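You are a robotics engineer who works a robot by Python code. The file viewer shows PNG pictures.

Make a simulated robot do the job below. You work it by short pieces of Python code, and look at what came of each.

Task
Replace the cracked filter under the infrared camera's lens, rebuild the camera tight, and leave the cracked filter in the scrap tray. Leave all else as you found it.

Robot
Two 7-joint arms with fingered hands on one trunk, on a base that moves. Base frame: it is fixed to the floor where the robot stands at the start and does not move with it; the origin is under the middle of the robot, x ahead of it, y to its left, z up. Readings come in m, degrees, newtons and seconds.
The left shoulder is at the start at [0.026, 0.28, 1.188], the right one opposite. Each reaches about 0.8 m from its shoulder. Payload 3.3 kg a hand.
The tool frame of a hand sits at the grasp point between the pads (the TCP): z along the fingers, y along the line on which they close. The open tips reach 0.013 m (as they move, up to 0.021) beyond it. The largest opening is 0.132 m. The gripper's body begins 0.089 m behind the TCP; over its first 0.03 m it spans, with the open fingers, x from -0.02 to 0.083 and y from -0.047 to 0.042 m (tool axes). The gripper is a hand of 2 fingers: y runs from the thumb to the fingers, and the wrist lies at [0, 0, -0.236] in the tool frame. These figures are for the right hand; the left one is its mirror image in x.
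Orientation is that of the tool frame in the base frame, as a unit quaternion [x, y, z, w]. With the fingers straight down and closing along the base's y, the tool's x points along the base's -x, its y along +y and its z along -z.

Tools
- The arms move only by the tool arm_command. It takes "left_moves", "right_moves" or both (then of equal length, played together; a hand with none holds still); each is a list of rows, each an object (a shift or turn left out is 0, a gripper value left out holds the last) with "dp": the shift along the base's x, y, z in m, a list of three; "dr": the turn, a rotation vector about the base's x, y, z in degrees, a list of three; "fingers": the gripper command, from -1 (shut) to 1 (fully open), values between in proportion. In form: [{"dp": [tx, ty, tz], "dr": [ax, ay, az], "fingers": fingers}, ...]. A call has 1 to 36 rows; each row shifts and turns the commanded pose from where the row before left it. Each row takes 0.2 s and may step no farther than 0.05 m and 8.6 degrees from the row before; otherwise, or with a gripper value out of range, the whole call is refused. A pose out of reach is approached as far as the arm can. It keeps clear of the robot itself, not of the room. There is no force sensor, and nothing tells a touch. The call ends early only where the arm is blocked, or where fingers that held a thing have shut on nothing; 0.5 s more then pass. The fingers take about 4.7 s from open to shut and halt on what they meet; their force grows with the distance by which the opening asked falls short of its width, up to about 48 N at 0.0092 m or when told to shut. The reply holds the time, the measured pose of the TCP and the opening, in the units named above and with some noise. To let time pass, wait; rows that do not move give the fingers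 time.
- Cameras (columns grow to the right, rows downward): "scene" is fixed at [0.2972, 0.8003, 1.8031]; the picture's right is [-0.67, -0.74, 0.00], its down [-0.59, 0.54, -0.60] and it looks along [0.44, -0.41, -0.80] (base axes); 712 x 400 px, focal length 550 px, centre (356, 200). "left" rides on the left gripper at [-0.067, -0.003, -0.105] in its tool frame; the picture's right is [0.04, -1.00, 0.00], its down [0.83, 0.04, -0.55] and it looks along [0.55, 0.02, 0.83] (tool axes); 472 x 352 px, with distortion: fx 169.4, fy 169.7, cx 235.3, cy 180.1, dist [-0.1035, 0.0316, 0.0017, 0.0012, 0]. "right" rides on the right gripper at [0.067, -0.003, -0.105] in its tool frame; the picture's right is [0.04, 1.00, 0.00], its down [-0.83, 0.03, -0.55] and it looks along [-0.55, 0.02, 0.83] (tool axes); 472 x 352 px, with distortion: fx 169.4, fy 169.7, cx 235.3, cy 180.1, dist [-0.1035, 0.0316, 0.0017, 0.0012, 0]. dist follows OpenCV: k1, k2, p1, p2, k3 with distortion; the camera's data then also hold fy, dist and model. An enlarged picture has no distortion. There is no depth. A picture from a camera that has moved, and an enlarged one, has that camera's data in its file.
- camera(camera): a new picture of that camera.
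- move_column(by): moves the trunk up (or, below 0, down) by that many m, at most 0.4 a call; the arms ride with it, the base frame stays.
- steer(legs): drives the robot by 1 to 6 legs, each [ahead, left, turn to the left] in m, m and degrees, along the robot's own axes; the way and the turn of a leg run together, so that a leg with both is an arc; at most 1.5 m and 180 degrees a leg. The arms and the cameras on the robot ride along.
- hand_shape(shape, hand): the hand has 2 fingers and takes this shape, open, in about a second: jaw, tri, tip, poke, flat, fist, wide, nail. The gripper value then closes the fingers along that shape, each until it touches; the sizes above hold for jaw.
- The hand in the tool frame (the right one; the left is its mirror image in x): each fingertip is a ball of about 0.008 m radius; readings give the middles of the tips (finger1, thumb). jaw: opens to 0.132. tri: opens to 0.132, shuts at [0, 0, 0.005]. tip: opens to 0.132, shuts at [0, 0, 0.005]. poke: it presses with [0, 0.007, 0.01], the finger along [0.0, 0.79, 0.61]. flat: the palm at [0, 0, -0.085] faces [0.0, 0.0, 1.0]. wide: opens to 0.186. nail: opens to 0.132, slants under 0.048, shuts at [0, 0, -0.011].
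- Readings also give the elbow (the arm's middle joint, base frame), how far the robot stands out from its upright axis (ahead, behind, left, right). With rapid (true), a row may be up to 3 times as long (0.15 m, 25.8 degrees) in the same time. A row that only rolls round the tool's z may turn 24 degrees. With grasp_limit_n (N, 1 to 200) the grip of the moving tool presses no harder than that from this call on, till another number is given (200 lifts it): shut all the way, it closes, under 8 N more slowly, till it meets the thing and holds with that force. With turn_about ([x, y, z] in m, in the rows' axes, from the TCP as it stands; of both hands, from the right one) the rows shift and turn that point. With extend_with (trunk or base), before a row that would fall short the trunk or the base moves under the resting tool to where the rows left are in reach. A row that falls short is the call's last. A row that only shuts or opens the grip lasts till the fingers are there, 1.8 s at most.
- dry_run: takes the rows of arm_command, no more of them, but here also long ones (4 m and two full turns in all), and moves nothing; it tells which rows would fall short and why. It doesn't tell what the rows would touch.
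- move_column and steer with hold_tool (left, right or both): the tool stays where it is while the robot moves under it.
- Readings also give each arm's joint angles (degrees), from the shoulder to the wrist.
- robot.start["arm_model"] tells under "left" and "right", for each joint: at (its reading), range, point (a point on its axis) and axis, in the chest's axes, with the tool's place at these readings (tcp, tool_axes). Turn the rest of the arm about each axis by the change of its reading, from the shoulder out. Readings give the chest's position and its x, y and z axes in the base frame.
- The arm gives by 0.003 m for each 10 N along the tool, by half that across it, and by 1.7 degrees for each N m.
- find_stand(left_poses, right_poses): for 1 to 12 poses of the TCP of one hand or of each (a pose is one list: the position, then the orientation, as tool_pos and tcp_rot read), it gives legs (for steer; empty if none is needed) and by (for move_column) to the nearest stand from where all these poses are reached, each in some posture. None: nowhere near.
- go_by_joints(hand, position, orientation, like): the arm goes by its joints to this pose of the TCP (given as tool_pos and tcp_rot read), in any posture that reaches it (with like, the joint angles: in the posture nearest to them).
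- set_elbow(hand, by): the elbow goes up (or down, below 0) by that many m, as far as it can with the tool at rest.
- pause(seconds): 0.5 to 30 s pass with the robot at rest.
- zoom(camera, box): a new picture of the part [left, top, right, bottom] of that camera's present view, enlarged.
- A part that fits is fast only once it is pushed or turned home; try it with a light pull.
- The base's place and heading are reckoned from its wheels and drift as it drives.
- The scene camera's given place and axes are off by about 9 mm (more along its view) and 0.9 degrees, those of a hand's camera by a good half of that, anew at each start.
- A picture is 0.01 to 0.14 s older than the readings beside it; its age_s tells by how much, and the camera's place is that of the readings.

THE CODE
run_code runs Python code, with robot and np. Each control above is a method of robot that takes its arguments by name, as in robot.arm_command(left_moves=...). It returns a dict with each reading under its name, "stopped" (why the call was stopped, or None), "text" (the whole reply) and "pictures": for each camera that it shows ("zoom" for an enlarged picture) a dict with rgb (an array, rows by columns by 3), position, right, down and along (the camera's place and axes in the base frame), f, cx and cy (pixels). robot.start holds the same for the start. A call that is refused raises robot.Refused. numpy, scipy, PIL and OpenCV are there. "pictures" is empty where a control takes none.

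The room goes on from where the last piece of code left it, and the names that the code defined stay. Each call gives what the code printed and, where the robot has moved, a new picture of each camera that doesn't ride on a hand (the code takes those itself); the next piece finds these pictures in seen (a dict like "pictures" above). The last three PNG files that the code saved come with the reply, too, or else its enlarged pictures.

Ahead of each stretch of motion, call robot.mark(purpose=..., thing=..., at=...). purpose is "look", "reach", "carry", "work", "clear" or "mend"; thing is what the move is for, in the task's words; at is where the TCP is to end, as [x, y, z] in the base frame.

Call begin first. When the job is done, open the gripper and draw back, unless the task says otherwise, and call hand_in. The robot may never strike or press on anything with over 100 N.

Request:
begin()

```text
The code runs in /workdir/runs/start0.
clock: 0.0
left_tool_pos: [0.3638, 0.4449, 1.1259]
left_tcp_rot: [0.001, 1.0, 0.0, 0.0]
left_gripper_width: 0.1318
left_shape: jaw
left_fingertips: [[-0.0001, 0.0738, 0.0052], [0.0, -0.0755, 0.0049]]
left_joint angles: [-19.8, 146.4, 21.6, 87.4, -79.3, 51.3, -155.2]
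left_elbow: [0.1401, 0.4339, 1.4101]
right_tool_pos: [0.2834, 0.0141, 1.0416]
right_tcp_rot: [-0.001, 1.0, -0.001, -0.001]
right_gripper_width: 0.1321
right_shape: jaw
right_fingertips: [[-0.0001, 0.0739, 0.0049], [-0.0005, -0.0741, 0.0053]]
right_joint angles: [125.0, -10.8, -88.1, 91.8, -83.7, 32.4, 105.0]
right_elbow: [0.2596, -0.2006, 1.3418]
trunk travel left (down, up): [-0.469, 0.292]
robot x, y, heading: [0.0016, 0.0019, 0.1]
stands out: [0.456, 0.28, 0.529, 0.339]
chest position: [0.0104, 0.0024, 1.1866]
chest axes: [[0.9995, -0.0001, -0.0308], [0.0, 1.0, -0.002], [0.0308, 0.002, 0.9995]]
at 0 s; pictures: scene
```

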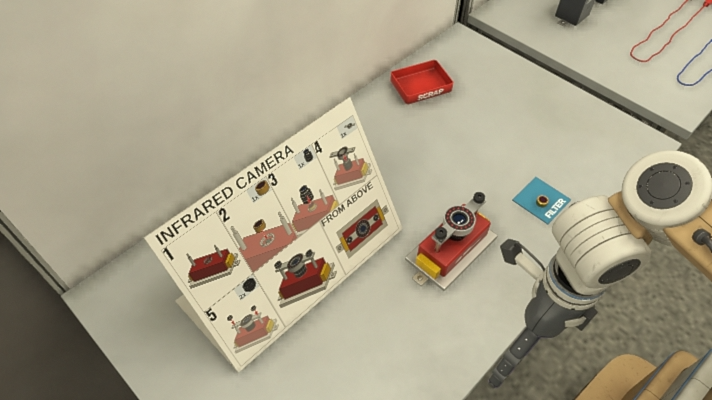

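```python
from PIL import Image
import cv2
def sv(p,name,scale=1):
    im=Image.fromarray(p['rgb'])
    if scale!=1: im=im.resize((int(im.width*scale),int(im.height*scale)),Image.LANCZOS)
    im.save(name)
print(robot.start.keys())
print(robot.start['arm_model'])
z1=robot.zoom(camera='scene',box=[140,90,410,380]); sv(z1['pictures']['zoom'],'a.png',2)
z2=robot.zoom(camera='scene',box=[395,180,515,300]); sv(z2['pictures']['zoom'],'b.png',2)
z3=robot.zoom(camera='scene',box=[500,165,580,235]); sv(z3['pictures']['zoom'],'c.png',2)
for z in (z1,z2,z3):
    p=z['pictures']['zoom']; print({k:(v if k!='rgb' else v.shape) for k,v in p.items()})
```

```text
dict_keys(['stopped', 'text', 'clock', 'left_tool_pos', 'left_tcp_rot', 'left_gripper_width', 'left_shape', 'left_fingertips', 'left_joint angles', 'left_elbow', 'right_tool_pos', 'right_tcp_rot', 'right_gripper_width', 'right_shape', 'right_fingertips', 'right_joint angles', 'right_elbow', 'trunk travel left (down, up)', 'robot x, y, heading', 'stands out', 'chest position', 'chest axes', 'pictures', 'arm_model'])
{'left': {'at': [-19.8, 146.43, 21.56, 87.38, -79.29, 51.32, -155.22], 'range': [[-66.0, 170.0], [-23.0, 147.0], [-147.0, 147.0], [2.0, 144.0], [-84.0, 84.0], [-115.0, 115.0], [-172.0, 172.0]], 'point': [[0.0161, 0.2118, 0.0013], [0.0161, 0.2779, 0.0014], [0.0405, 0.326, 0.0701], [0.1242, 0.4298, 0.2269], [0.3203, 0.3903, 0.2324], [0.3449, 0.4406, 0.1891], [0.3467, 0.4407, 0.1341]], 'axis': [[0.0001, -1.0, -0.002], [0.942, 0.0007, -0.3356], [-0.2796, -0.5514, -0.786], [0.1735, 0.7762, -0.6062], [-0.2361, -0.5648, -0.7907], [-0.9072, 0.4197, -0.0289], [-0.0333, -0.0031, 0.9994]], 'slides': [False, False, False, False, False, False, False], 'tcp': [0.3528, 0.4413, -0.0471], 'tool_axes': [[-0.9994, 0.0007, -0.0333], [0.0006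, 1.0, 0.0031], [0.0333, 0.0031, -0.9994]]}, 'right': {'at': [124.96, -10.84, -88.09, 91.76, -83.71, 32.41, 104.99], 'range': [[-66.0, 170.0], [-23.0, 147.0], [-147.0, 147.0], [2.0, 144.0], [-84.0, 84.0], [-115.0, 115.0], [-172.0, 172.0]], 'point': [[0.0161, -0.2165, 0.0004], [0.0161, -0.2826, 0.0003], [0.0863, -0.2662, 0.0497], [0.2451, -0.2003, 0.1629], [0.2286, -0.001, 0.1597], [0.2672, 0.009, 0.1012], [0.269, 0.0091, 0.0463]], 'axis': [[0.0001, -1.0, -0.002], [0.5757, 0.0016, -0.8176], [0.8031, 0.1869, 0.5658], [-0.5703, -0.0344, 0.8207], [0.7974, 0.2169, 0.5631], [-0.2586, 0.966, -0.0059], [0.033, 0.0027, -0.9995]], 'slides': [False, False, False, False, False, False, False], 'tcp': [0.275, 0.0096, -0.135], 'tool_axes': [[-0.9995, 0.0, -0.033], [-0.0001, 1.0, 0.0027], [0.033, 0.0027, -0.9995]]}}
{'position': array([0.2972, 0.8003, 1.8031]), 'right': array([-0.6744, -0.7384,  0.    ]), 'down': array([-0.5904,  0.5393, -0.6005]), 'along': array([ 0.4434, -0.405 , -0.7996]), 'f': 757.9, 'cx': 467.7, 'cy': 151.7, 'age_s': 0.017, 'rgb': (400, 712, 3)}
{'position': array([0.2972, 0.8003, 1.8031]), 'right': array([-0.6744, -0.7384,  0.    ]), 'down': array([-0.5904,  0.5393, -0.6005]), 'along': array([ 0.4434, -0.405 , -0.7996]), 'f': 1831.7, 'cx': 26.0, 'cy': 66.7, 'age_s': 0.017, 'rgb': (400, 712, 3)}
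{'position': array([0.2972, 0.8003, 1.8031]), 'right': array([-0.6744, -0.7384,  0.    ]), 'down': array([-0.5904,  0.5393, -0.6005]), 'along': array([ 0.4434, -0.405 , -0.7996]), 'f': 3140.0, 'cx': -695.4, 'cy': 200.0, 'age_s': 0.017, 'rgb': (400, 712, 3)}
at 0 s; pictures: a.png, b.png, c.png
```

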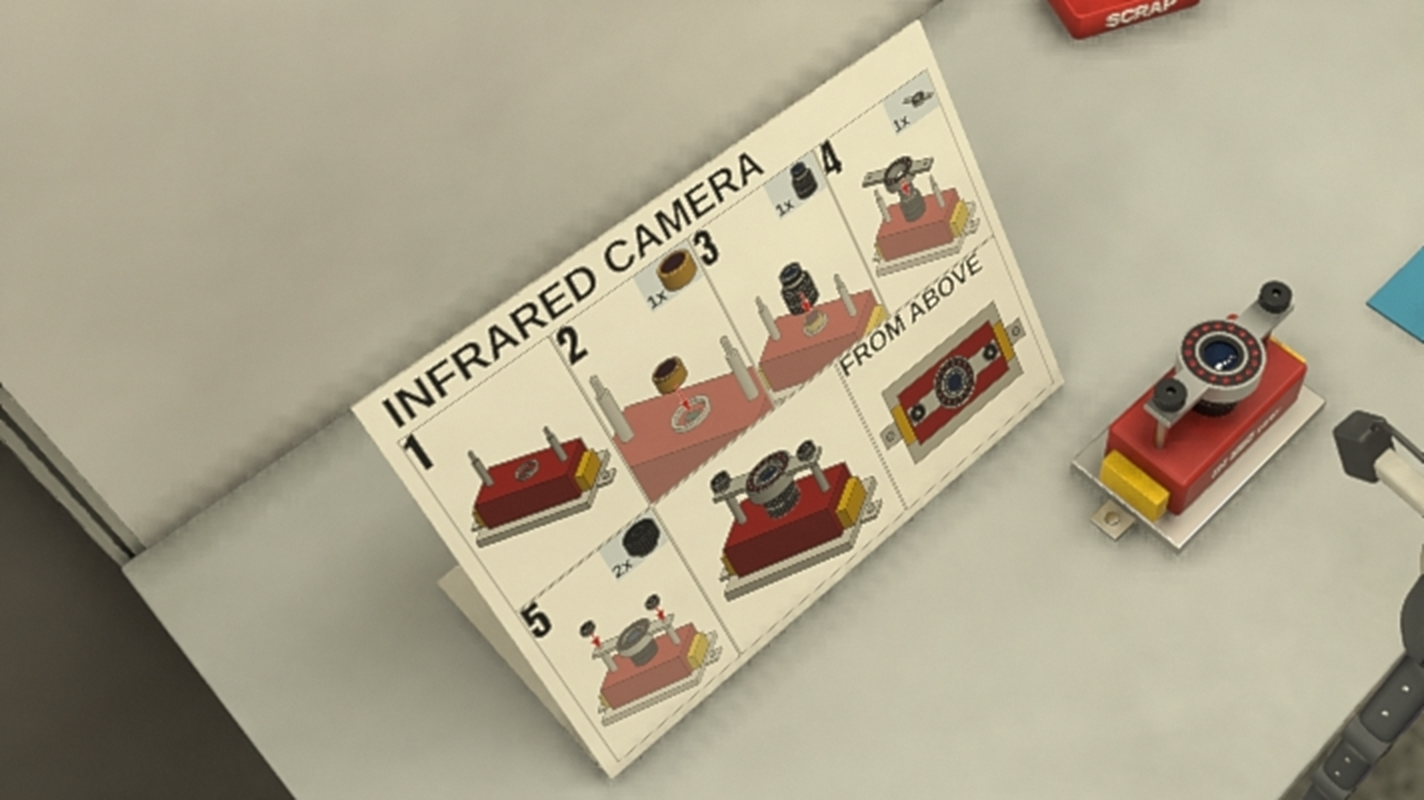

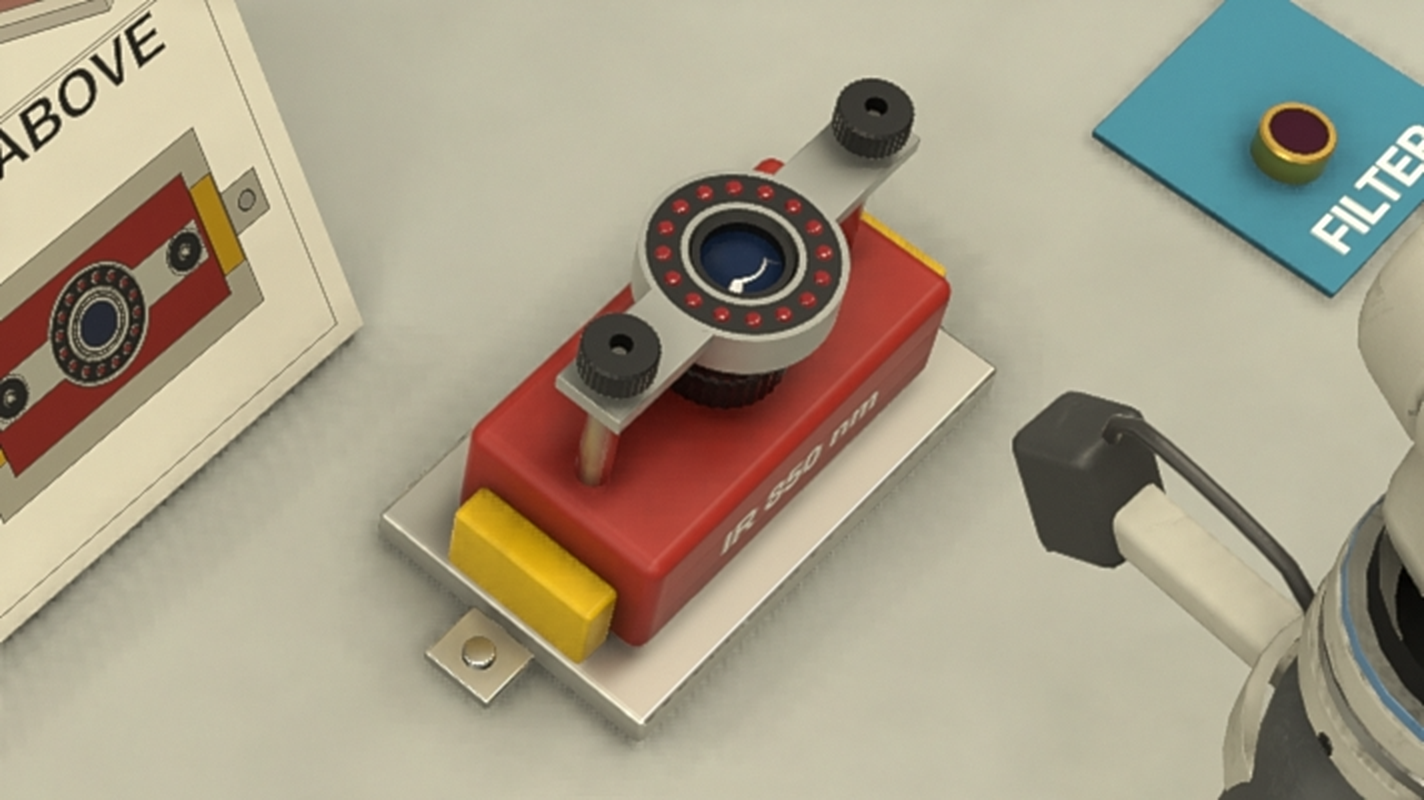

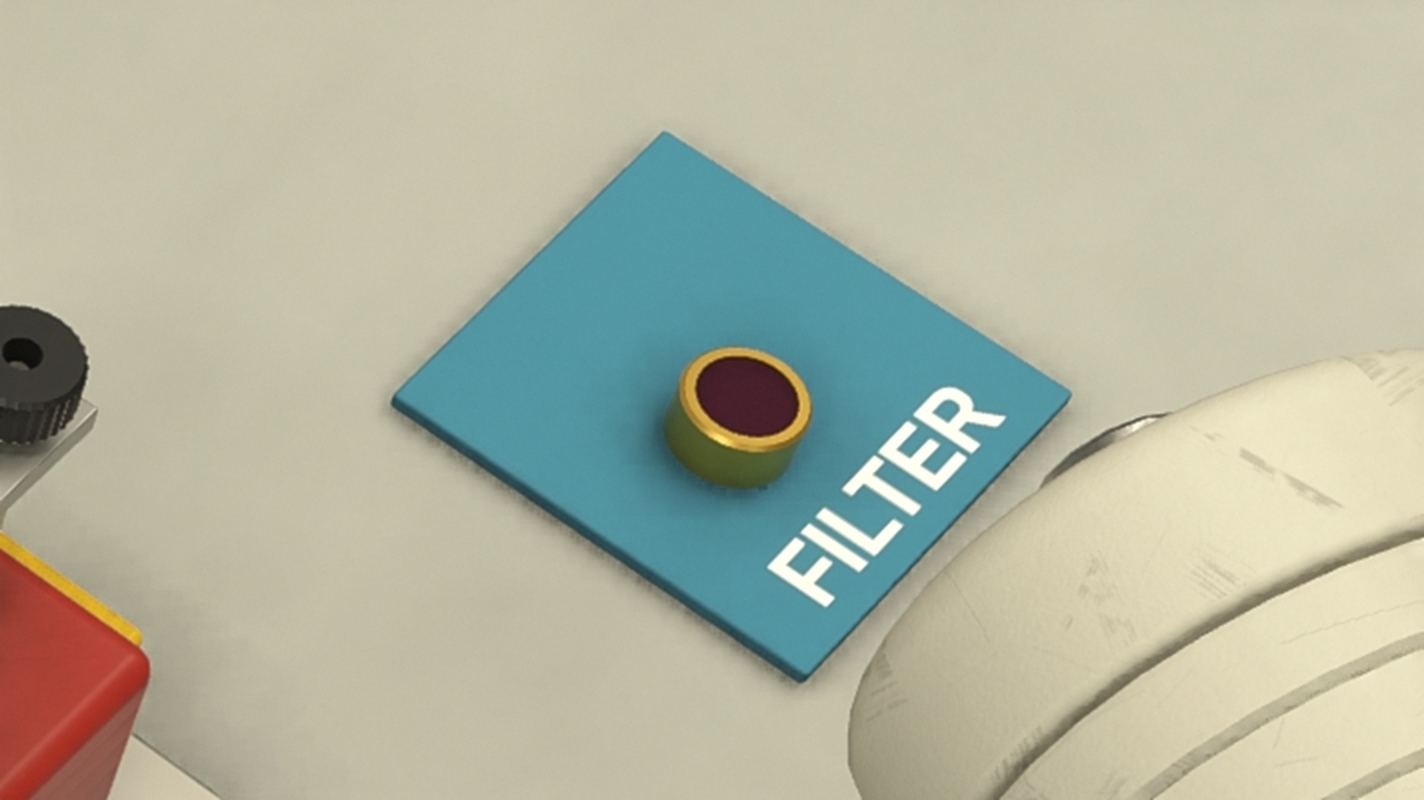

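```python
def Z(cam,box,name=None,scale=2):
    p=robot.zoom(camera=cam,box=box)['pictures']['zoom']
    if name: sv(p,name,scale)
    return p
Z('scene',[200,165,320,290],'a.png')
Z('scene',[270,105,390,240],'b.png')
Z('scene',[180,245,350,370],'c.png');
```

```text
at 0 s; pictures: a.png, b.png, c.png
```

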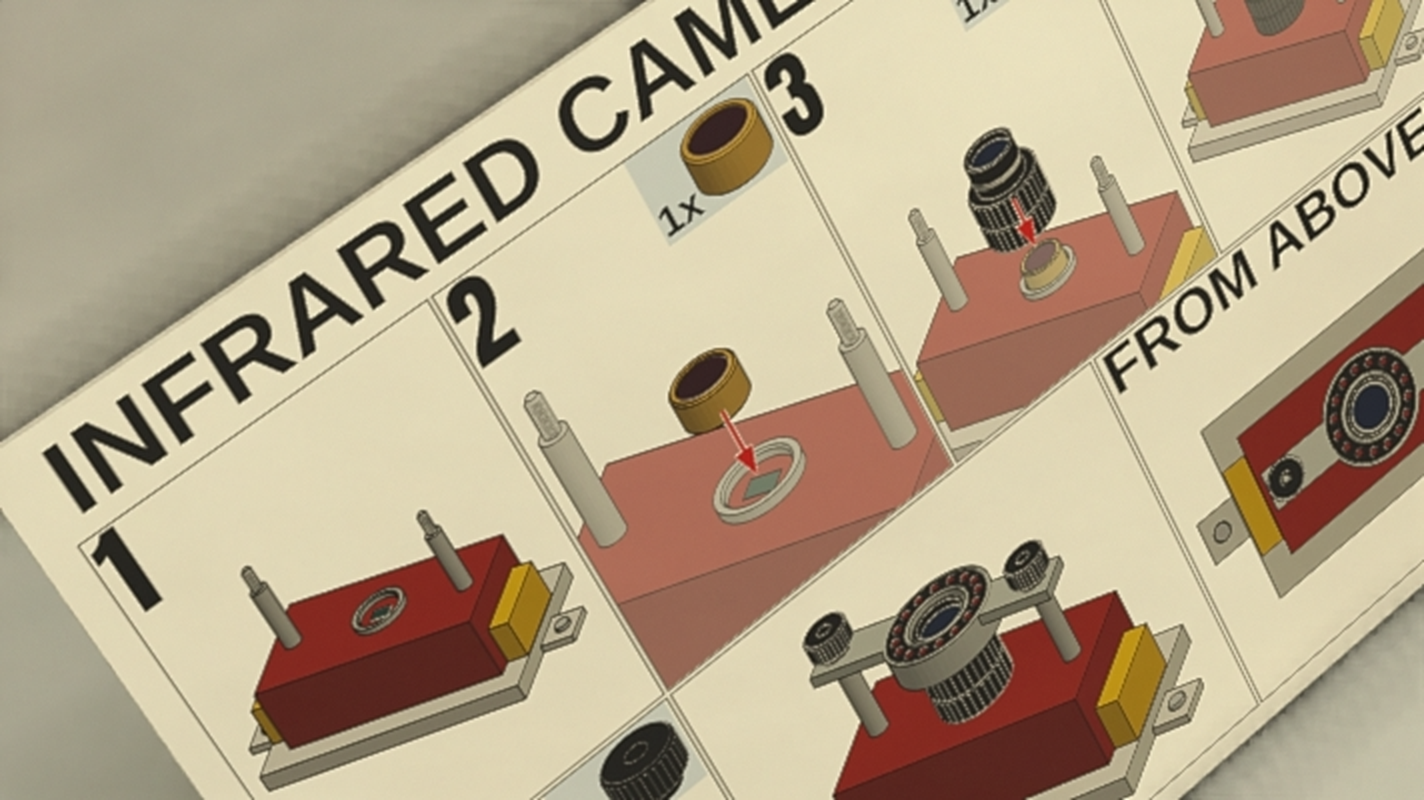

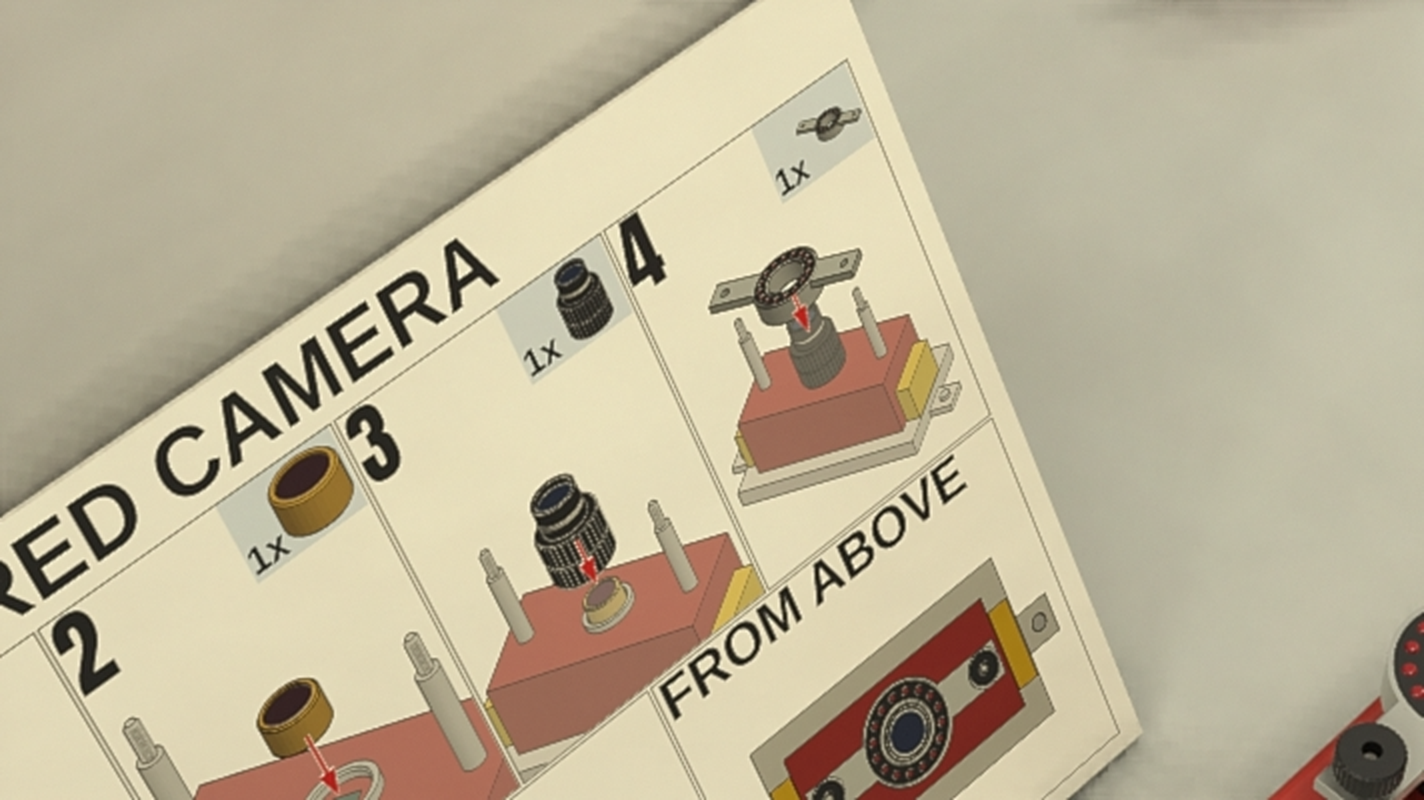

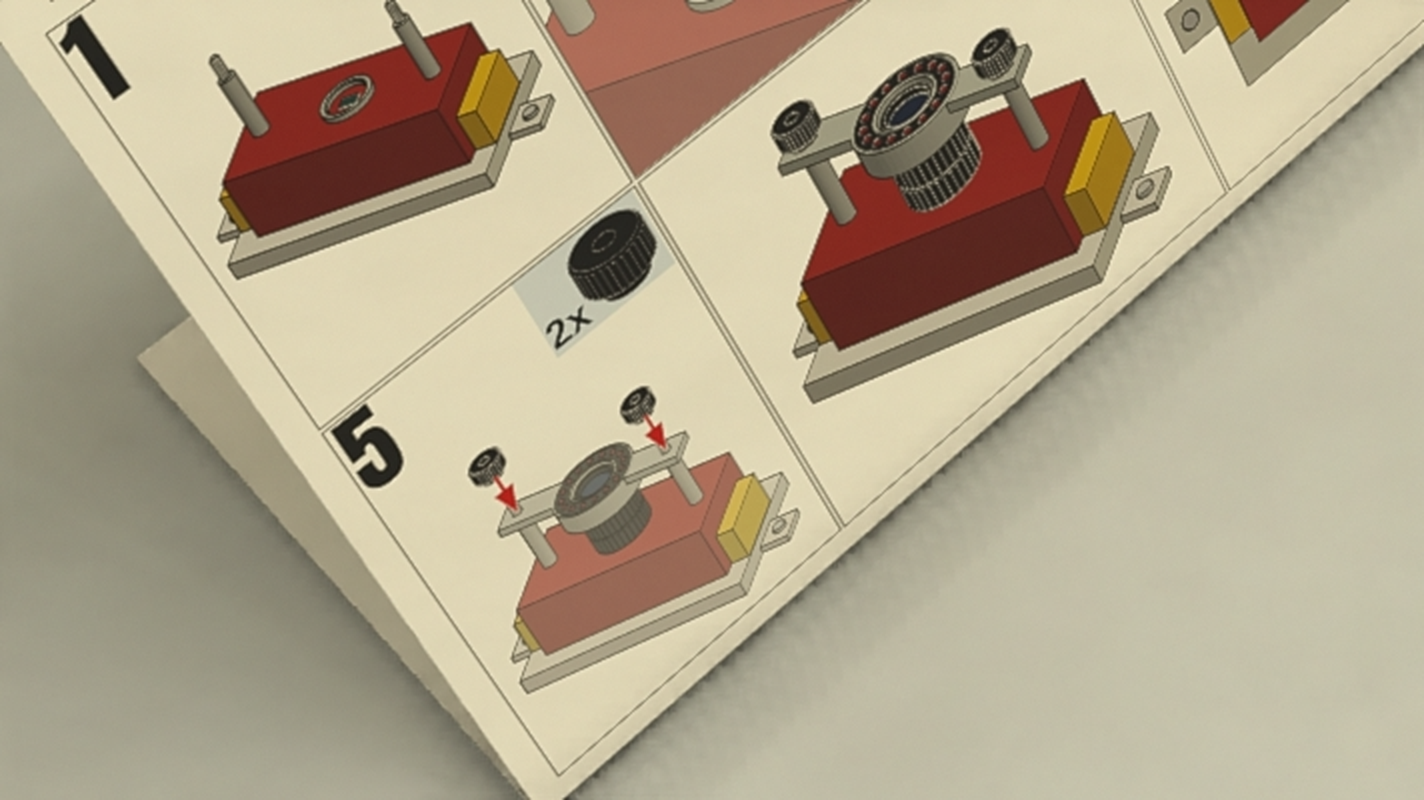

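```python
L0=robot.camera(camera='left')['pictures']['left']; R0=robot.camera(camera='right')['pictures']['right']
S0=robot.camera(camera='scene')['pictures']['scene']
sv(L0,'a.png',3); sv(R0,'b.png',3); sv(S0,'c.png',2)
for p in (L0,R0,S0): print({k:(v if k!='rgb' else v.shape) for k,v in p.items()})
```

```text
{'position': array([0.431 , 0.4444, 1.2303]), 'right': array([-0.0425, -0.9991,  0.0022]), 'down': array([-0.8318,  0.0366,  0.5539]), 'along': array([-0.5535,  0.0218, -0.8326]), 'f': 169.4, 'cx': 235.3, 'cy': 180.1, 'fy': 169.7, 'dist': array([-0.1035,  0.0316,  0.0017,  0.0012,  0.    ]), 'model': 'radial', 'age_s': 0.024, 'rgb': (352, 472, 3)}
{'position': array([0.2179, 0.0117, 1.1475]), 'right': array([-0.0405,  0.9992, -0.0016]), 'down': array([0.8339, 0.0346, 0.5508]), 'along': array([ 0.5504,  0.021 , -0.8347]), 'f': 169.4, 'cx': 235.3, 'cy': 180.1, 'fy': 169.7, 'dist': array([-0.1035,  0.0316,  0.0017,  0.0012,  0.    ]), 'model': 'radial', 'age_s': 0.027, 'rgb': (352, 472, 3)}
{'position': array([0.2972, 0.8003, 1.8031]), 'right': array([-0.6744, -0.7384,  0.    ]), 'down': array([-0.5904,  0.5393, -0.6005]), 'along': array([ 0.4434, -0.405 , -0.7996]), 'f': 549.5, 'cx': 356.0, 'cy': 200.0, 'age_s': 0.017, 'rgb': (400, 712, 3)}
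at 0 s; pictures: a.png, b.png, c.png
```

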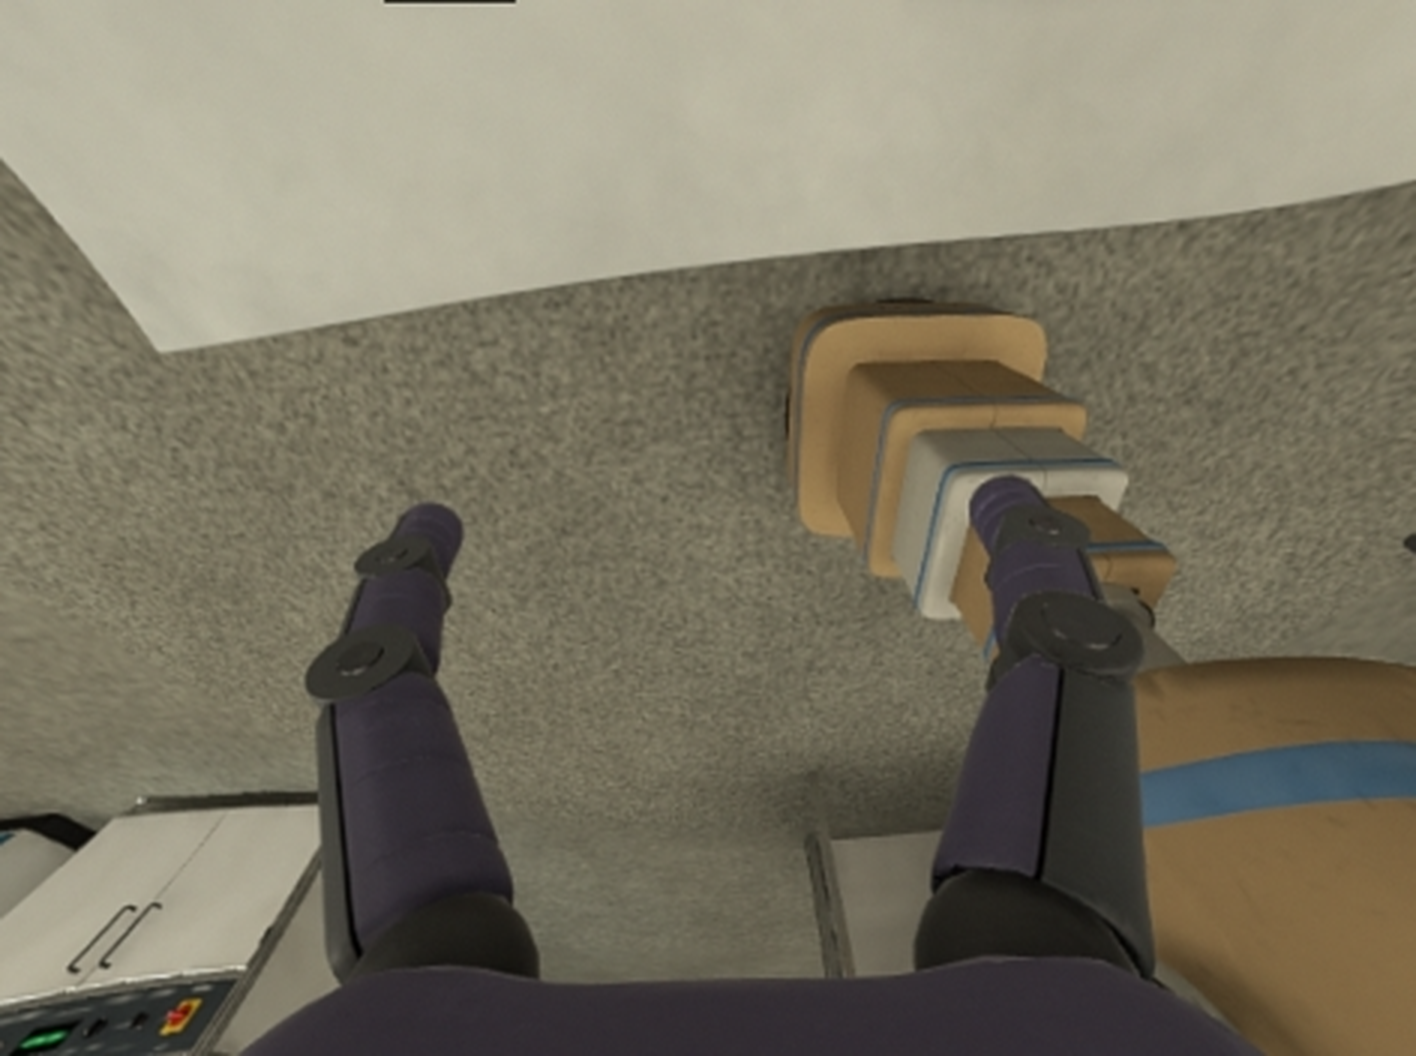

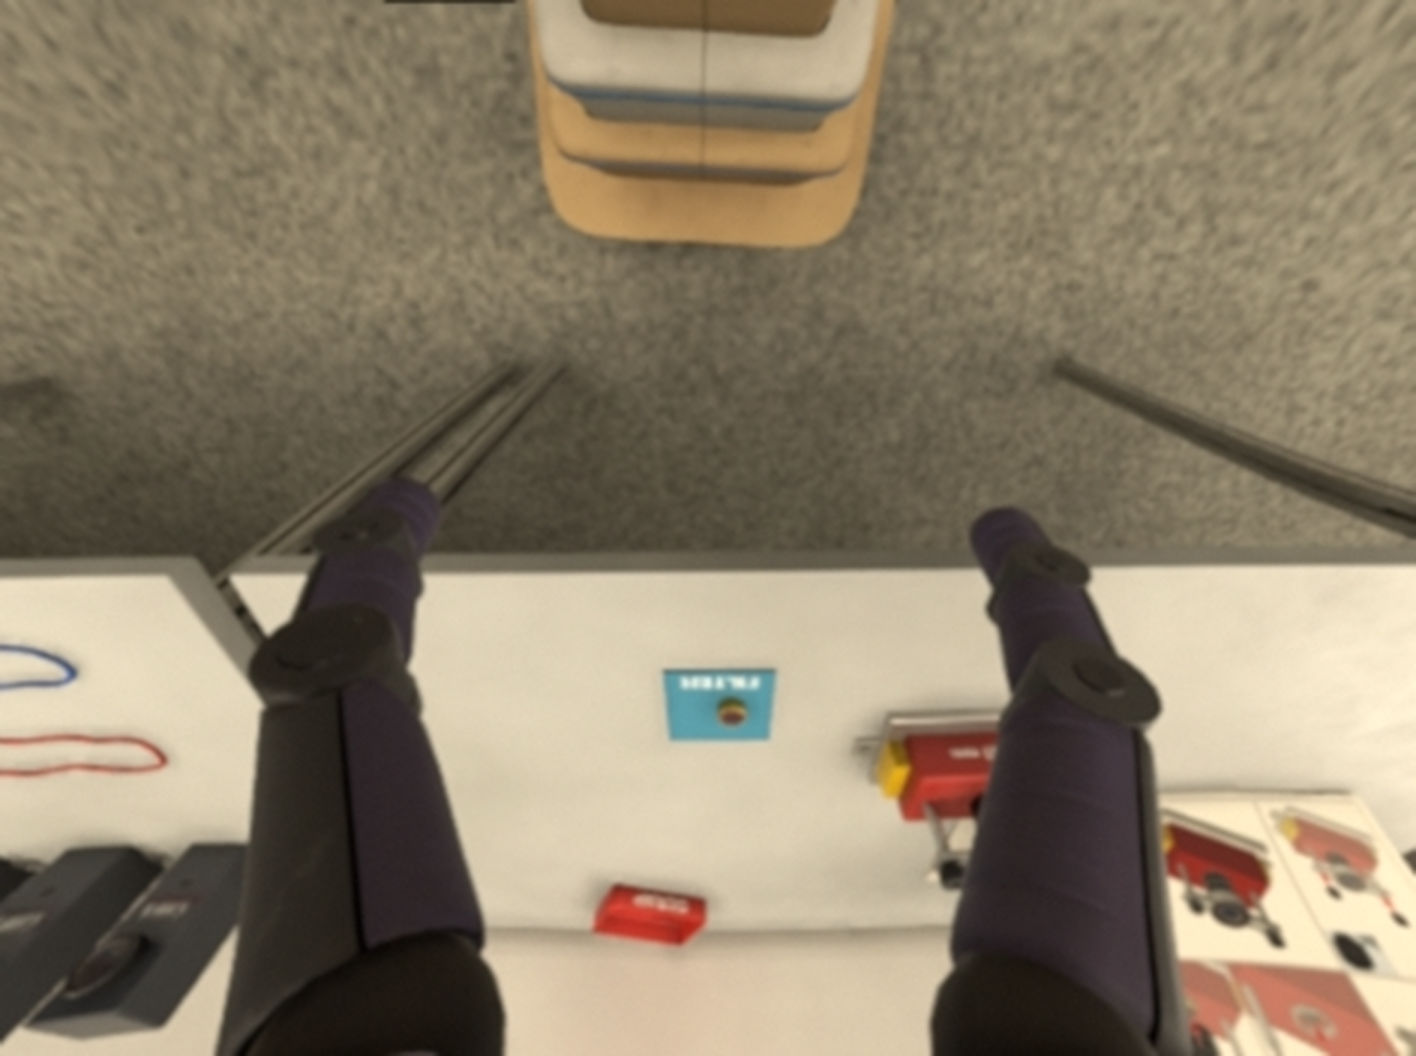

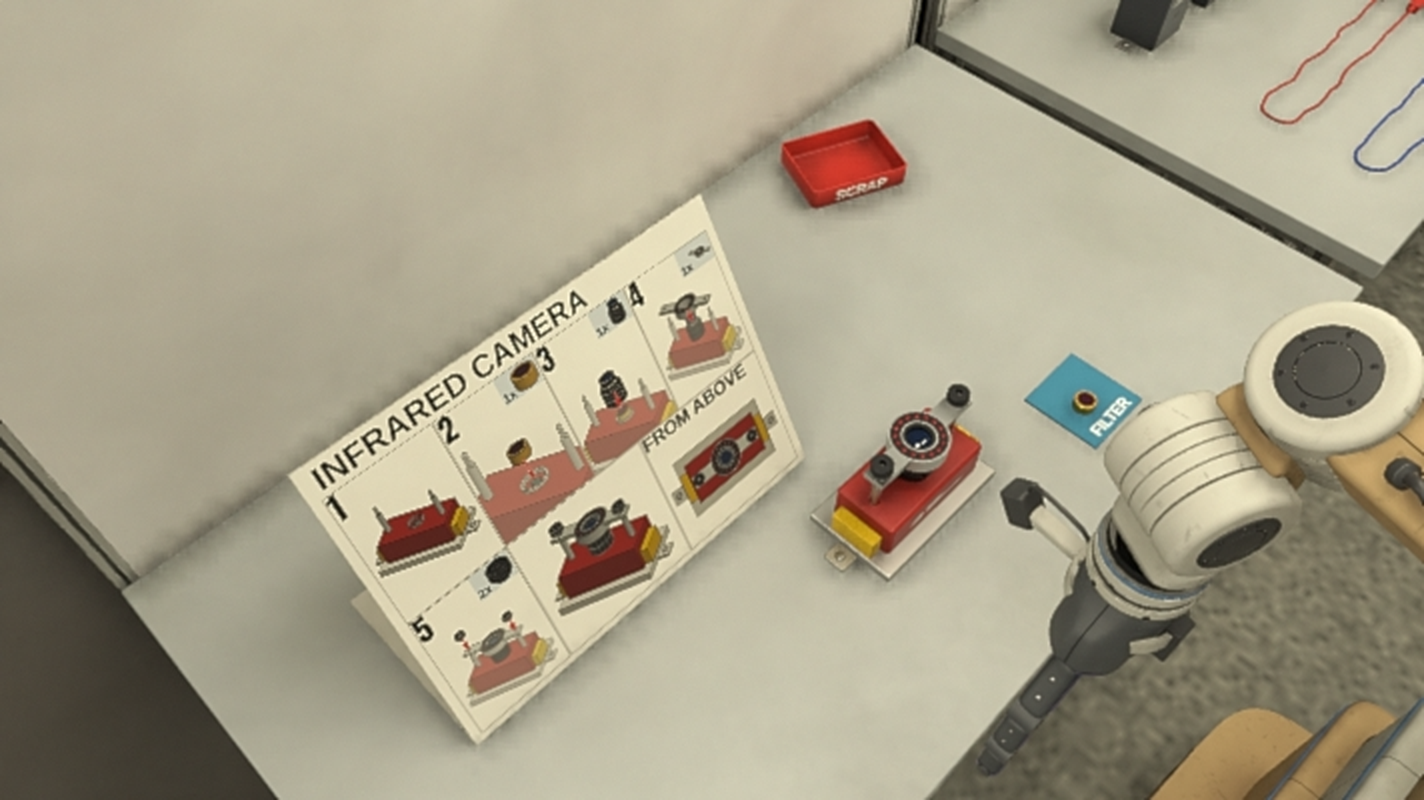

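```python
def ray(p,u,v):
    if 'dist' in p and p.get('dist') is not None:
        K=np.array([[p['f'],0,p['cx']],[0,p['fy'],p['cy']],[0,0,1]])
        x,y=cv2.undistortPointsIter(np.array([[[u,v]]],float),K,np.array(p['dist'],float),None,None,(cv2.TERM_CRITERIA_COUNT,100,0))[0,0]
    else:
        x=(u-p['cx'])/p['f']; y=(v-p['cy'])/p.get('fy',p['f'])
    d=np.array(p['right'])*x+np.array(p['down'])*y+np.array(p['along'])
    return np.array(p['position']),d/np.linalg.norm(d)
def onz(p,u,v,z):
    o,d=ray(p,u,v); return o+d*(z-o[2])/d[2]
def proj(p,X):
    X=np.atleast_2d(np.array(X,float))-p['position']
    c=np.stack([X@p['right'],X@p['down'],X@p['along']],1)
    x=c[:,0]/c[:,2]; y=c[:,1]/c[:,2]
    if p.get('dist') is not None:
        k1,k2,p1,p2,k3=p['dist']; r2=x*x+y*y; k=1+k1*r2+k2*r2*r2
        x,y=x*k+2*p1*x*y+p2*(r2+2*x*x), y*k+p1*(r2+2*y*y)+2*p2*x*y
    return np.stack([p['cx']+p['f']*x,p['cy']+p.get('fy',p['f'])*y],1).squeeze()
def tri(*rs):
    A=np.zeros((3,3));b=np.zeros(3)
    for o,d in rs:
        M=np.eye(3)-np.outer(d,d);A+=M;b+=M@o
    X=np.linalg.solve(A,b)
    return X,[float(np.linalg.norm(np.cross(X-o,d))) for o,d in rs]
np.set_printoptions(precision=4,suppress=True)
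Rz1=Z('right',[205,210,275,260],'a.png')
Rz2=Z('right',[275,225,345,305],'b.png')
Sz2=z2['pictures']['zoom'];Sz3=z3['pictures']['zoom']
for p in (Rz1,Rz2): print({k:(v if k!='rgb' else v.shape) for k,v in p.items()})
```

```text
{'position': array([0.2179, 0.0117, 1.1475]), 'right': array([-0.0405,  0.9992, -0.0016]), 'down': array([0.8339, 0.0346, 0.5508]), 'along': array([ 0.5504,  0.021 , -0.8347]), 'f': 1113.9, 'cx': 204.6, 'cy': -192.0, 'age_s': 0.027, 'rgb': (351, 472, 3)}
{'position': array([0.2179, 0.0117, 1.1475]), 'right': array([-0.0405,  0.9992, -0.0016]), 'down': array([0.8339, 0.0346, 0.5508]), 'along': array([ 0.5504,  0.021 , -0.8347]), 'f': 670.0, 'cx': -76.6, 'cy': -179.1, 'age_s': 0.027, 'rgb': (351, 472, 3)}
at 0 s; pictures: a.png, b.png
```

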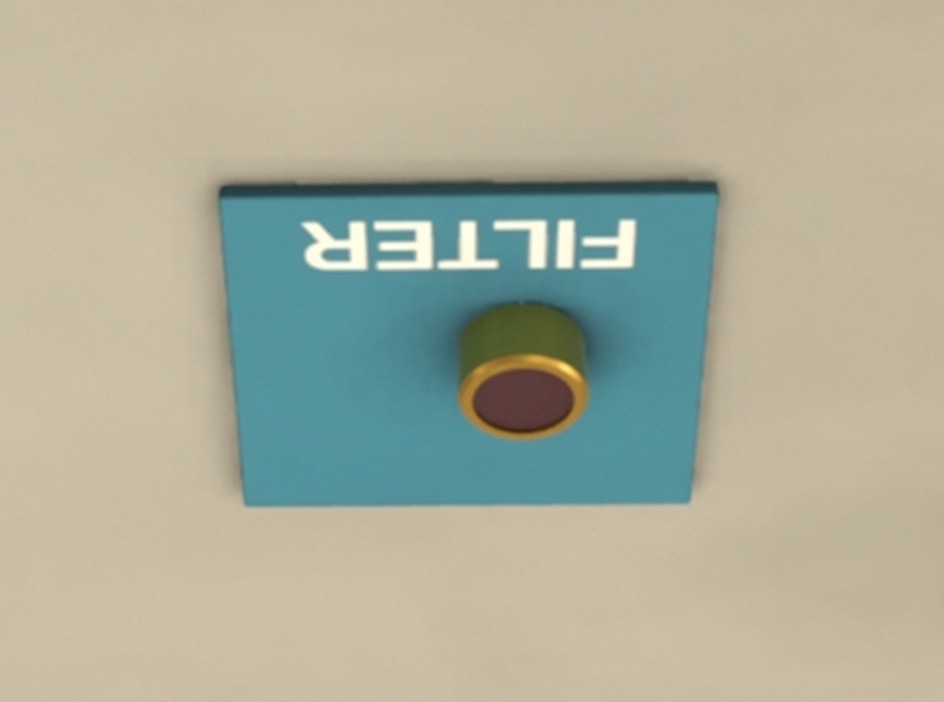

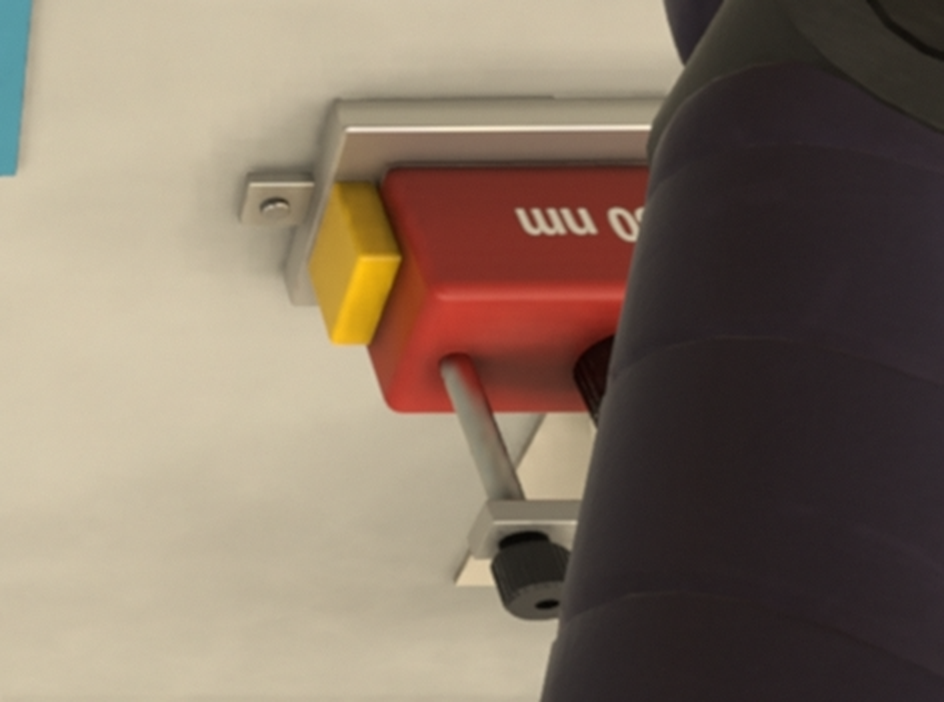

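```python
def r2(p,u,v): return ray(p,u/2,v/2)
prs={'matF':((Sz3,803,678),(Rz1,718,194)),'matR':((Sz3,1071,393),(Rz1,220,197)),'matFfar':((Sz3,392,400),(Rz1,690,503)),'matRfar':((Sz3,665,131),(Rz1,245,505)),
'filtop':((Sz3,746,396),(Rz1,523,399)),'nutR':((Sz2,875,105),(Rz2,547,604)),'platecorner':((Sz2,995,369),(Rz2,346,129)),'redcorner':((Sz2,948,285),(Rz2,436,292))}
for k,(a,b) in prs.items(): print(k,*tri(r2(*a),r2(*b)))
```

```text
matF [0.5051 0.0796 0.8793] [0.0063051662780302335, 0.006305166278030125]
matR [ 0.5075 -0.0062  0.8826] [0.005004329223445614, 0.005004329223445503]
matFfar [0.5925 0.0841 0.8791] [0.005634381073285606, 0.005634381073285605]
matRfar [ 0.5952 -0.0023  0.8816] [0.004273137523917149, 0.004273137523917264]
filtop [0.5446 0.0476 0.8934] [0.004990482937981407, 0.004990482937981565]
nutR [0.6029 0.2096 0.9934] [0.004810453015529144, 0.004810453015529106]
platecorner [0.5563 0.1808 0.8847] [0.006277151398389344, 0.006277151398389169]
redcorner [0.5716 0.1968 0.9276] [0.005818372373889693, 0.005818372373889564]
at 0 s; pictures: none, as the robot has not moved
```

```python
def o2(p,u,v,z): return onz(p,u/2,v/2,z)
print('nutR',o2(Sz2,875,105,0.993),'nutL',o2(Sz2,620,343,0.993),'lens',o2(Sz2,742,252,0.985))
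print('nut dia',np.linalg.norm(o2(Sz2,580,350,0.993)-o2(Sz2,661,350,0.993)))
print('ring dia',np.linalg.norm(o2(Sz2,636,252,0.985)-o2(Sz2,850,252,0.985)))
print('filt dia',np.linalg.norm(o2(Sz3,679,398,0.893)-o2(Sz3,812,398,0.893)))
for uv in [(995,369),(641,723),(381,516)]: print('plate',o2(Sz2,*uv,0.885))
for uv in [(948,285),(655,572),(472,432)]: print('red',o2(Sz2,*uv,0.928))
for uv in [(782,145),(872,120),(906,160),(812,190)]: print('tray',o2(S0,*uv,0.90))
for uv in [(803,458),(476,742),(352,598),(124,592),(918,45),(1360,288),(930,798)]: print('table',o2(S0,*uv,0.877))
for z in (1.0,1.1,1.15,1.2):print(z,o2(S0,700,195,z),o2(S0,290,475,z))
```

```text
nutR [0.5993 0.2143 0.993 ] nutL [0.5935 0.3256 0.993 ] lens [0.5941 0.2743 0.985 ]
nut dia 0.021449104620297553
ring dia 0.05835003845343519
filt dia 0.024111434506247125
plate [0.5511 0.1865 0.885 ]
plate [0.543  0.3527 0.885 ]
plate [0.6392 0.3585 0.885 ]
red [0.5668 0.2024 0.928 ]
red [0.56   0.3364 0.928 ]
red [0.6251 0.3407 0.928 ]
tray [1.0323 0.0109 0.9   ]
tray [ 0.9894 -0.1074  0.9   ]
tray [ 0.9096 -0.0821  0.9   ]
tray [0.9497 0.0417 0.9   ]
table [0.6942 0.3127 0.877 ]
table [0.6769 0.7265 0.877 ]
table [0.8664 0.733  0.877 ]
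table [1.015  0.8866 0.877 ]
table [ 1.0736 -0.297   0.877 ]
table [ 0.43   -0.3226  0.877 ]
table [0.3844 0.476  0.877 ]
1.0 [0.9523 0.2192 1.    ] [0.9297 0.7194 1.    ]
1.1 [0.8707 0.2915 1.1   ] [0.851  0.7295 1.1   ]
1.15 [0.83   0.3277 1.15  ] [0.8116 0.7345 1.15  ]
1.2 [0.7892 0.3639 1.2   ] [0.7722 0.7396 1.2   ]
at 0 s; pictures: none, as the robot has not moved
```

```python
from scipy.spatial.transform import Rotation as Ro
def Rdown(yaw=0,tilt=0):
    # tilt>0: fingers lean toward +x
    return Ro.from_euler('y',-tilt,degrees=True)*Ro.from_euler('z',yaw,degrees=True)*Ro.from_quat([0,1,0,0])
def pose(p,R): return [float(v) for v in list(p)+list(R.as_quat())]
lp=[pose([0.595,0.325,0.99],Rdown(0)),pose([0.6,0.212,0.99],Rdown(0)),pose([0.597,0.27,0.94],Rdown(90)),pose([0.597,0.27,1.05],Rdown(90)),pose([0.48,0.35,0.89],Rdown(90))]
rp=[pose([0.597,0.27,0.94],Rdown(90)),pose([0.545,0.05,0.89],Rdown(90)),pose([0.97,-0.035,0.91],Rdown(0,45))]
for kw in (dict(left_poses=lp),dict(right_poses=lp),dict(right_poses=rp),dict(right_poses=rp[:2]),dict(right_poses=rp[2:]),dict(right_poses=[pose([0.97,-0.035,0.91],Rdown(0,0))]),dict(left_poses=lp[:3],right_poses=rp)):
    try: print(list(kw),robot.find_stand(**kw)['text'])
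    except Exception as e: print(e)
```

```text
['left_poses'] legs: [[0.15, 0.0, 0.0]]
by: 0.0
['right_poses'] legs: [[0.225, 0.375, 0.0]]
by: 0.0
['right_poses'] legs: [[0.3, 0.075, 0.0], [0.0, 0.0, 30.0]]
by: 0.0
['right_poses'] legs: [[0.225, 0.3, 0.0]]
by: 0.0
['right_poses'] legs: [[0.3, 0.075, 0.0], [0.0, 0.0, 15.0]]
by: 0.0
['right_poses'] legs: [[0.3, 0.0, 0.0], [0.0, 0.0, 60.0]]
by: 0.0
['left_poses', 'right_poses'] legs: None
by: None
at 0 s; pictures: scene
```

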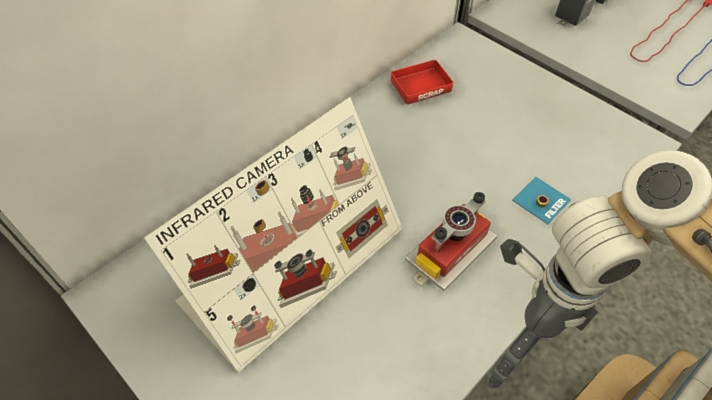

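```python
from scipy.optimize import least_squares
AM=robot.start['arm_model']
def fk(h,q):
    m=AM[h]; R=np.eye(3); t=np.zeros(3); pts=[]
    for i in range(7):
        a=np.array(m['axis'][i]);a=a/np.linalg.norm(a); p=np.array(m['point'][i])
        pts.append(R@p+t)
        Ri=Ro.from_rotvec(a*np.radians(q[i]-m['at'][i])).as_matrix()
        t=R@(p-Ri@p)+t; R=R@Ri
    return R@np.array(m['tcp'])+t, R@np.array(m['tool_axes']).T, np.array(pts)
C0=np.array(robot.start['chest position']); CA=np.array(robot.start['chest axes']).T
def chest(bx=0,by=0,th=0,dz=0):
    Rz=Ro.from_euler('z',th,degrees=True).as_matrix()
    return Rz@C0+np.array([bx,by,dz]),Rz@CA
def ik(h,p,R,ch,q0=None,w=1e-5):
    c,A=ch; pc=A.T@(np.array(p)-c); Rc=A.T@R.as_matrix()
    rg=np.array(AM[h]['range']); q0=np.clip(np.array(AM[h]['at'] if q0 is None else q0,float),rg[:,0]+1.1,rg[:,1]-1.1)
    def f(q):
        a,b,_=fk(h,q); return np.r_[a-pc,0.3*Ro.from_matrix(b@Rc.T).as_rotvec(),w*(q-q0)]
    s=least_squares(f,q0,bounds=(rg[:,0]+1,rg[:,1]-1),max_nfev=60)
    return s.x,np.linalg.norm(s.fun[:6]),fk(h,s.x)[2]@A.T+c
for h in AM:
    P=np.array(AM[h]['point']);print(np.linalg.norm(np.diff(P,axis=0),axis=1),np.linalg.norm(P[3]-P[1]),np.linalg.norm(P[5]-P[3]))
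# column corners
print(tri(ray(L0,810/3,318/3),ray(R0,850/3,235/3)))
print(tri(ray(L0,893/3,408/3),ray(R0,845/3,165/3)))
print(tri(ray(L0,950/3,470/3),ray(R0,860/3,95/3)))
for u in (230,700,1400): print(onz(R0,u/3,570/3,0.877))
for u,v in ((160,352),(700,268),(1400,180)): print(onz(L0,u/3,v/3,0.877))
```

```text
[0.0661 0.0873 0.2058 0.2001 0.0708 0.055 ] 0.2925909602157934 0.2241739726194814
[0.0661 0.0874 0.2059 0.2    0.0708 0.0549] 0.2926654233079132 0.21932120280538314
(array([0.2382, 0.2495, 0.1805]), [0.009071853436579192, 0.0090718534365792])
(array([0.1579, 0.1626, 0.4689]), [0.0021132985727015346, 0.0021132985727015403])
(array([0.1247, 0.1306, 0.6271]), [0.0038325138022620073, 0.003832513802261927])
[ 0.4353 -0.3234  0.877 ]
[0.42   0.0155 0.877 ]
[0.3995 0.5131 0.877 ]
[0.3767 0.8393 0.877 ]
[0.402  0.4487 0.877 ]
[0.434  0.0353 0.877 ]
at 0 s; pictures: none, as the robot has not moved
```

```python
import itertools,time
rg=np.array(AM['right']['range'])
def ikm(h,p,zdir,ch,q0):
    c,A=ch; pc=A.T@(np.array(p)-c); zc=A.T@np.array(zdir)
    mid=rg.mean(1); half=(rg[:,1]-rg[:,0])/2
    def f(q):
        a,b,_=fk(h,np.r_[q,0]); m=np.maximum(0,30-(half[:6]-np.abs(q-mid[:6])))
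        return np.r_[a-pc,0.3*(b[:,2]-zc),2e-6*m**2]
    s=least_squares(f,q0,bounds=(rg[:6,0],rg[:6,1]),max_nfev=40)
    q=s.x
    return q,np.linalg.norm(s.fun[:6]),(half[:6]-np.abs(q-mid[:6])).min(),fk(h,np.r_[q,0])[2]@A.T+c
T={'nL':[0.596,0.322,0.99],'nR':[0.602,0.21,0.99],'c':[0.6,0.266,0.935],'chi':[0.6,0.266,1.05],'f':[0.545,0.048,0.885],'fhi':[0.545,0.048,1.0]}
q0=np.array([100,30,-70,80,-50,60.])
t=time.time()
for st in [(0.22,0.2,20),(0.22,0.2,30),(0.22,0.15,30),(0.24,0.25,15),(0.24,0.3,10),(0.22,0.15,40),(0.22,0.25,25)]:
  for dz in (0,0.08):
    ch=chest(*st,dz); sh=ch[1]@np.array(AM['right']['point'][1])+ch[0]
    out=[]
    for k,p in T.items():
        q,e,m,P=ikm('right',p,[0,0,-1],ch,q0); out.append(f"{k}:{e*1000:.0f}/{m:.0f}")
    for tl in (25,40,55):
        q,e,m,P=ikm('right',[0.965,-0.035,0.892],[np.sin(np.radians(tl)),0,-np.cos(np.radians(tl))],ch,q0); out.append(f"t{tl}:{e*1000:.0f}/{m:.0f}")
    print(st,dz,sh,' '.join(out))
print(time.time()-t)
```

```text
(0.22, 0.2, 20) 0 [ 0.3407 -0.0542  1.187 ] nL:0/10 nR:0/27 c:0/21 chi:0/20 f:0/2 fhi:0/1 t25:0/27 t40:0/39 t55:0/49
(0.22, 0.2, 20) 0.08 [ 0.3407 -0.0542  1.267 ] nL:0/10 nR:0/26 c:0/20 chi:0/21 f:0/10 fhi:0/0 t25:0/12 t40:0/47 t55:0/51
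(0.22, 0.2, 30) 0 [ 0.3831 -0.0294  1.187 ] nL:0/23 nR:0/25 c:0/26 chi:0/26 f:31/0 fhi:35/0 t25:0/28 t40:0/35 t55:0/37
(0.22, 0.2, 30) 0.08 [ 0.3831 -0.0294  1.267 ] nL:0/23 nR:0/25 c:0/25 chi:0/26 f:0/0 fhi:38/0 t25:0/33 t40:0/41 t55:0/40
(0.22, 0.15, 30) 0 [ 0.3831 -0.0794  1.187 ] nL:0/13 nR:0/26 c:0/24 chi:0/23 f:10/0 fhi:14/0 t25:0/27 t40:0/33 t55:0/38
(0.22, 0.15, 30) 0.08 [ 0.3831 -0.0794  1.267 ] nL:0/13 nR:0/26 c:0/24 chi:0/24 f:0/5 fhi:16/0 t25:0/34 t40:0/39 t55:0/40
(0.24, 0.25, 15) 0 [ 0.3381 -0.0138  1.187 ] nL:0/14 nR:0/28 c:0/24 chi:0/24 f:3/0 fhi:6/0 t25:0/25 t40:0/41 t55:0/51
(0.24, 0.25, 15) 0.08 [ 0.3381 -0.0138  1.267 ] nL:0/14 nR:0/27 c:0/23 chi:0/24 f:0/8 fhi:9/0 t25:0/9 t40:0/48 t55:0/53
(0.24, 0.3, 10) 0 [0.3148 0.0287 1.187 ] nL:0/18 nR:0/27 c:0/27 chi:0/28 f:0/2 fhi:0/1 t25:7/0 t40:0/42 t55:0/54
(0.24, 0.3, 10) 0.08 [0.3148 0.0287 1.267 ] nL:0/17 nR:0/26 c:0/26 chi:0/27 f:0/11 fhi:0/0 t25:17/0 t40:0/37 t55:0/55
(0.22, 0.15, 40) 0 [ 0.4204 -0.0476  1.187 ] nL:0/25 nR:0/23 c:0/25 chi:0/24 f:48/0 fhi:52/0 t25:0/24 t40:0/33 t55:0/38
(0.22, 0.15, 40) 0.08 [ 0.4204 -0.0476  1.267 ] nL:0/25 nR:0/23 c:0/25 chi:0/25 f:14/0 fhi:55/0 t25:0/30 t40:0/49 t55:0/44
(0.22, 0.25, 25) 0 [0.3624 0.0073 1.187 ] nL:0/26 nR:0/23 c:0/26 chi:0/26 f:26/0 fhi:30/0 t25:0/29 t40:0/33 t55:0/40
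(0.22, 0.25, 25) 0.08 [0.3624 0.0073 1.267 ] nL:0/26 nR:0/23 c:0/25 chi:0/26 f:0/1 fhi:32/0 t25:0/33 t40:0/40 t55:0/44
2.824009895324707
at 0 s; pictures: none, as the robot has not moved
```

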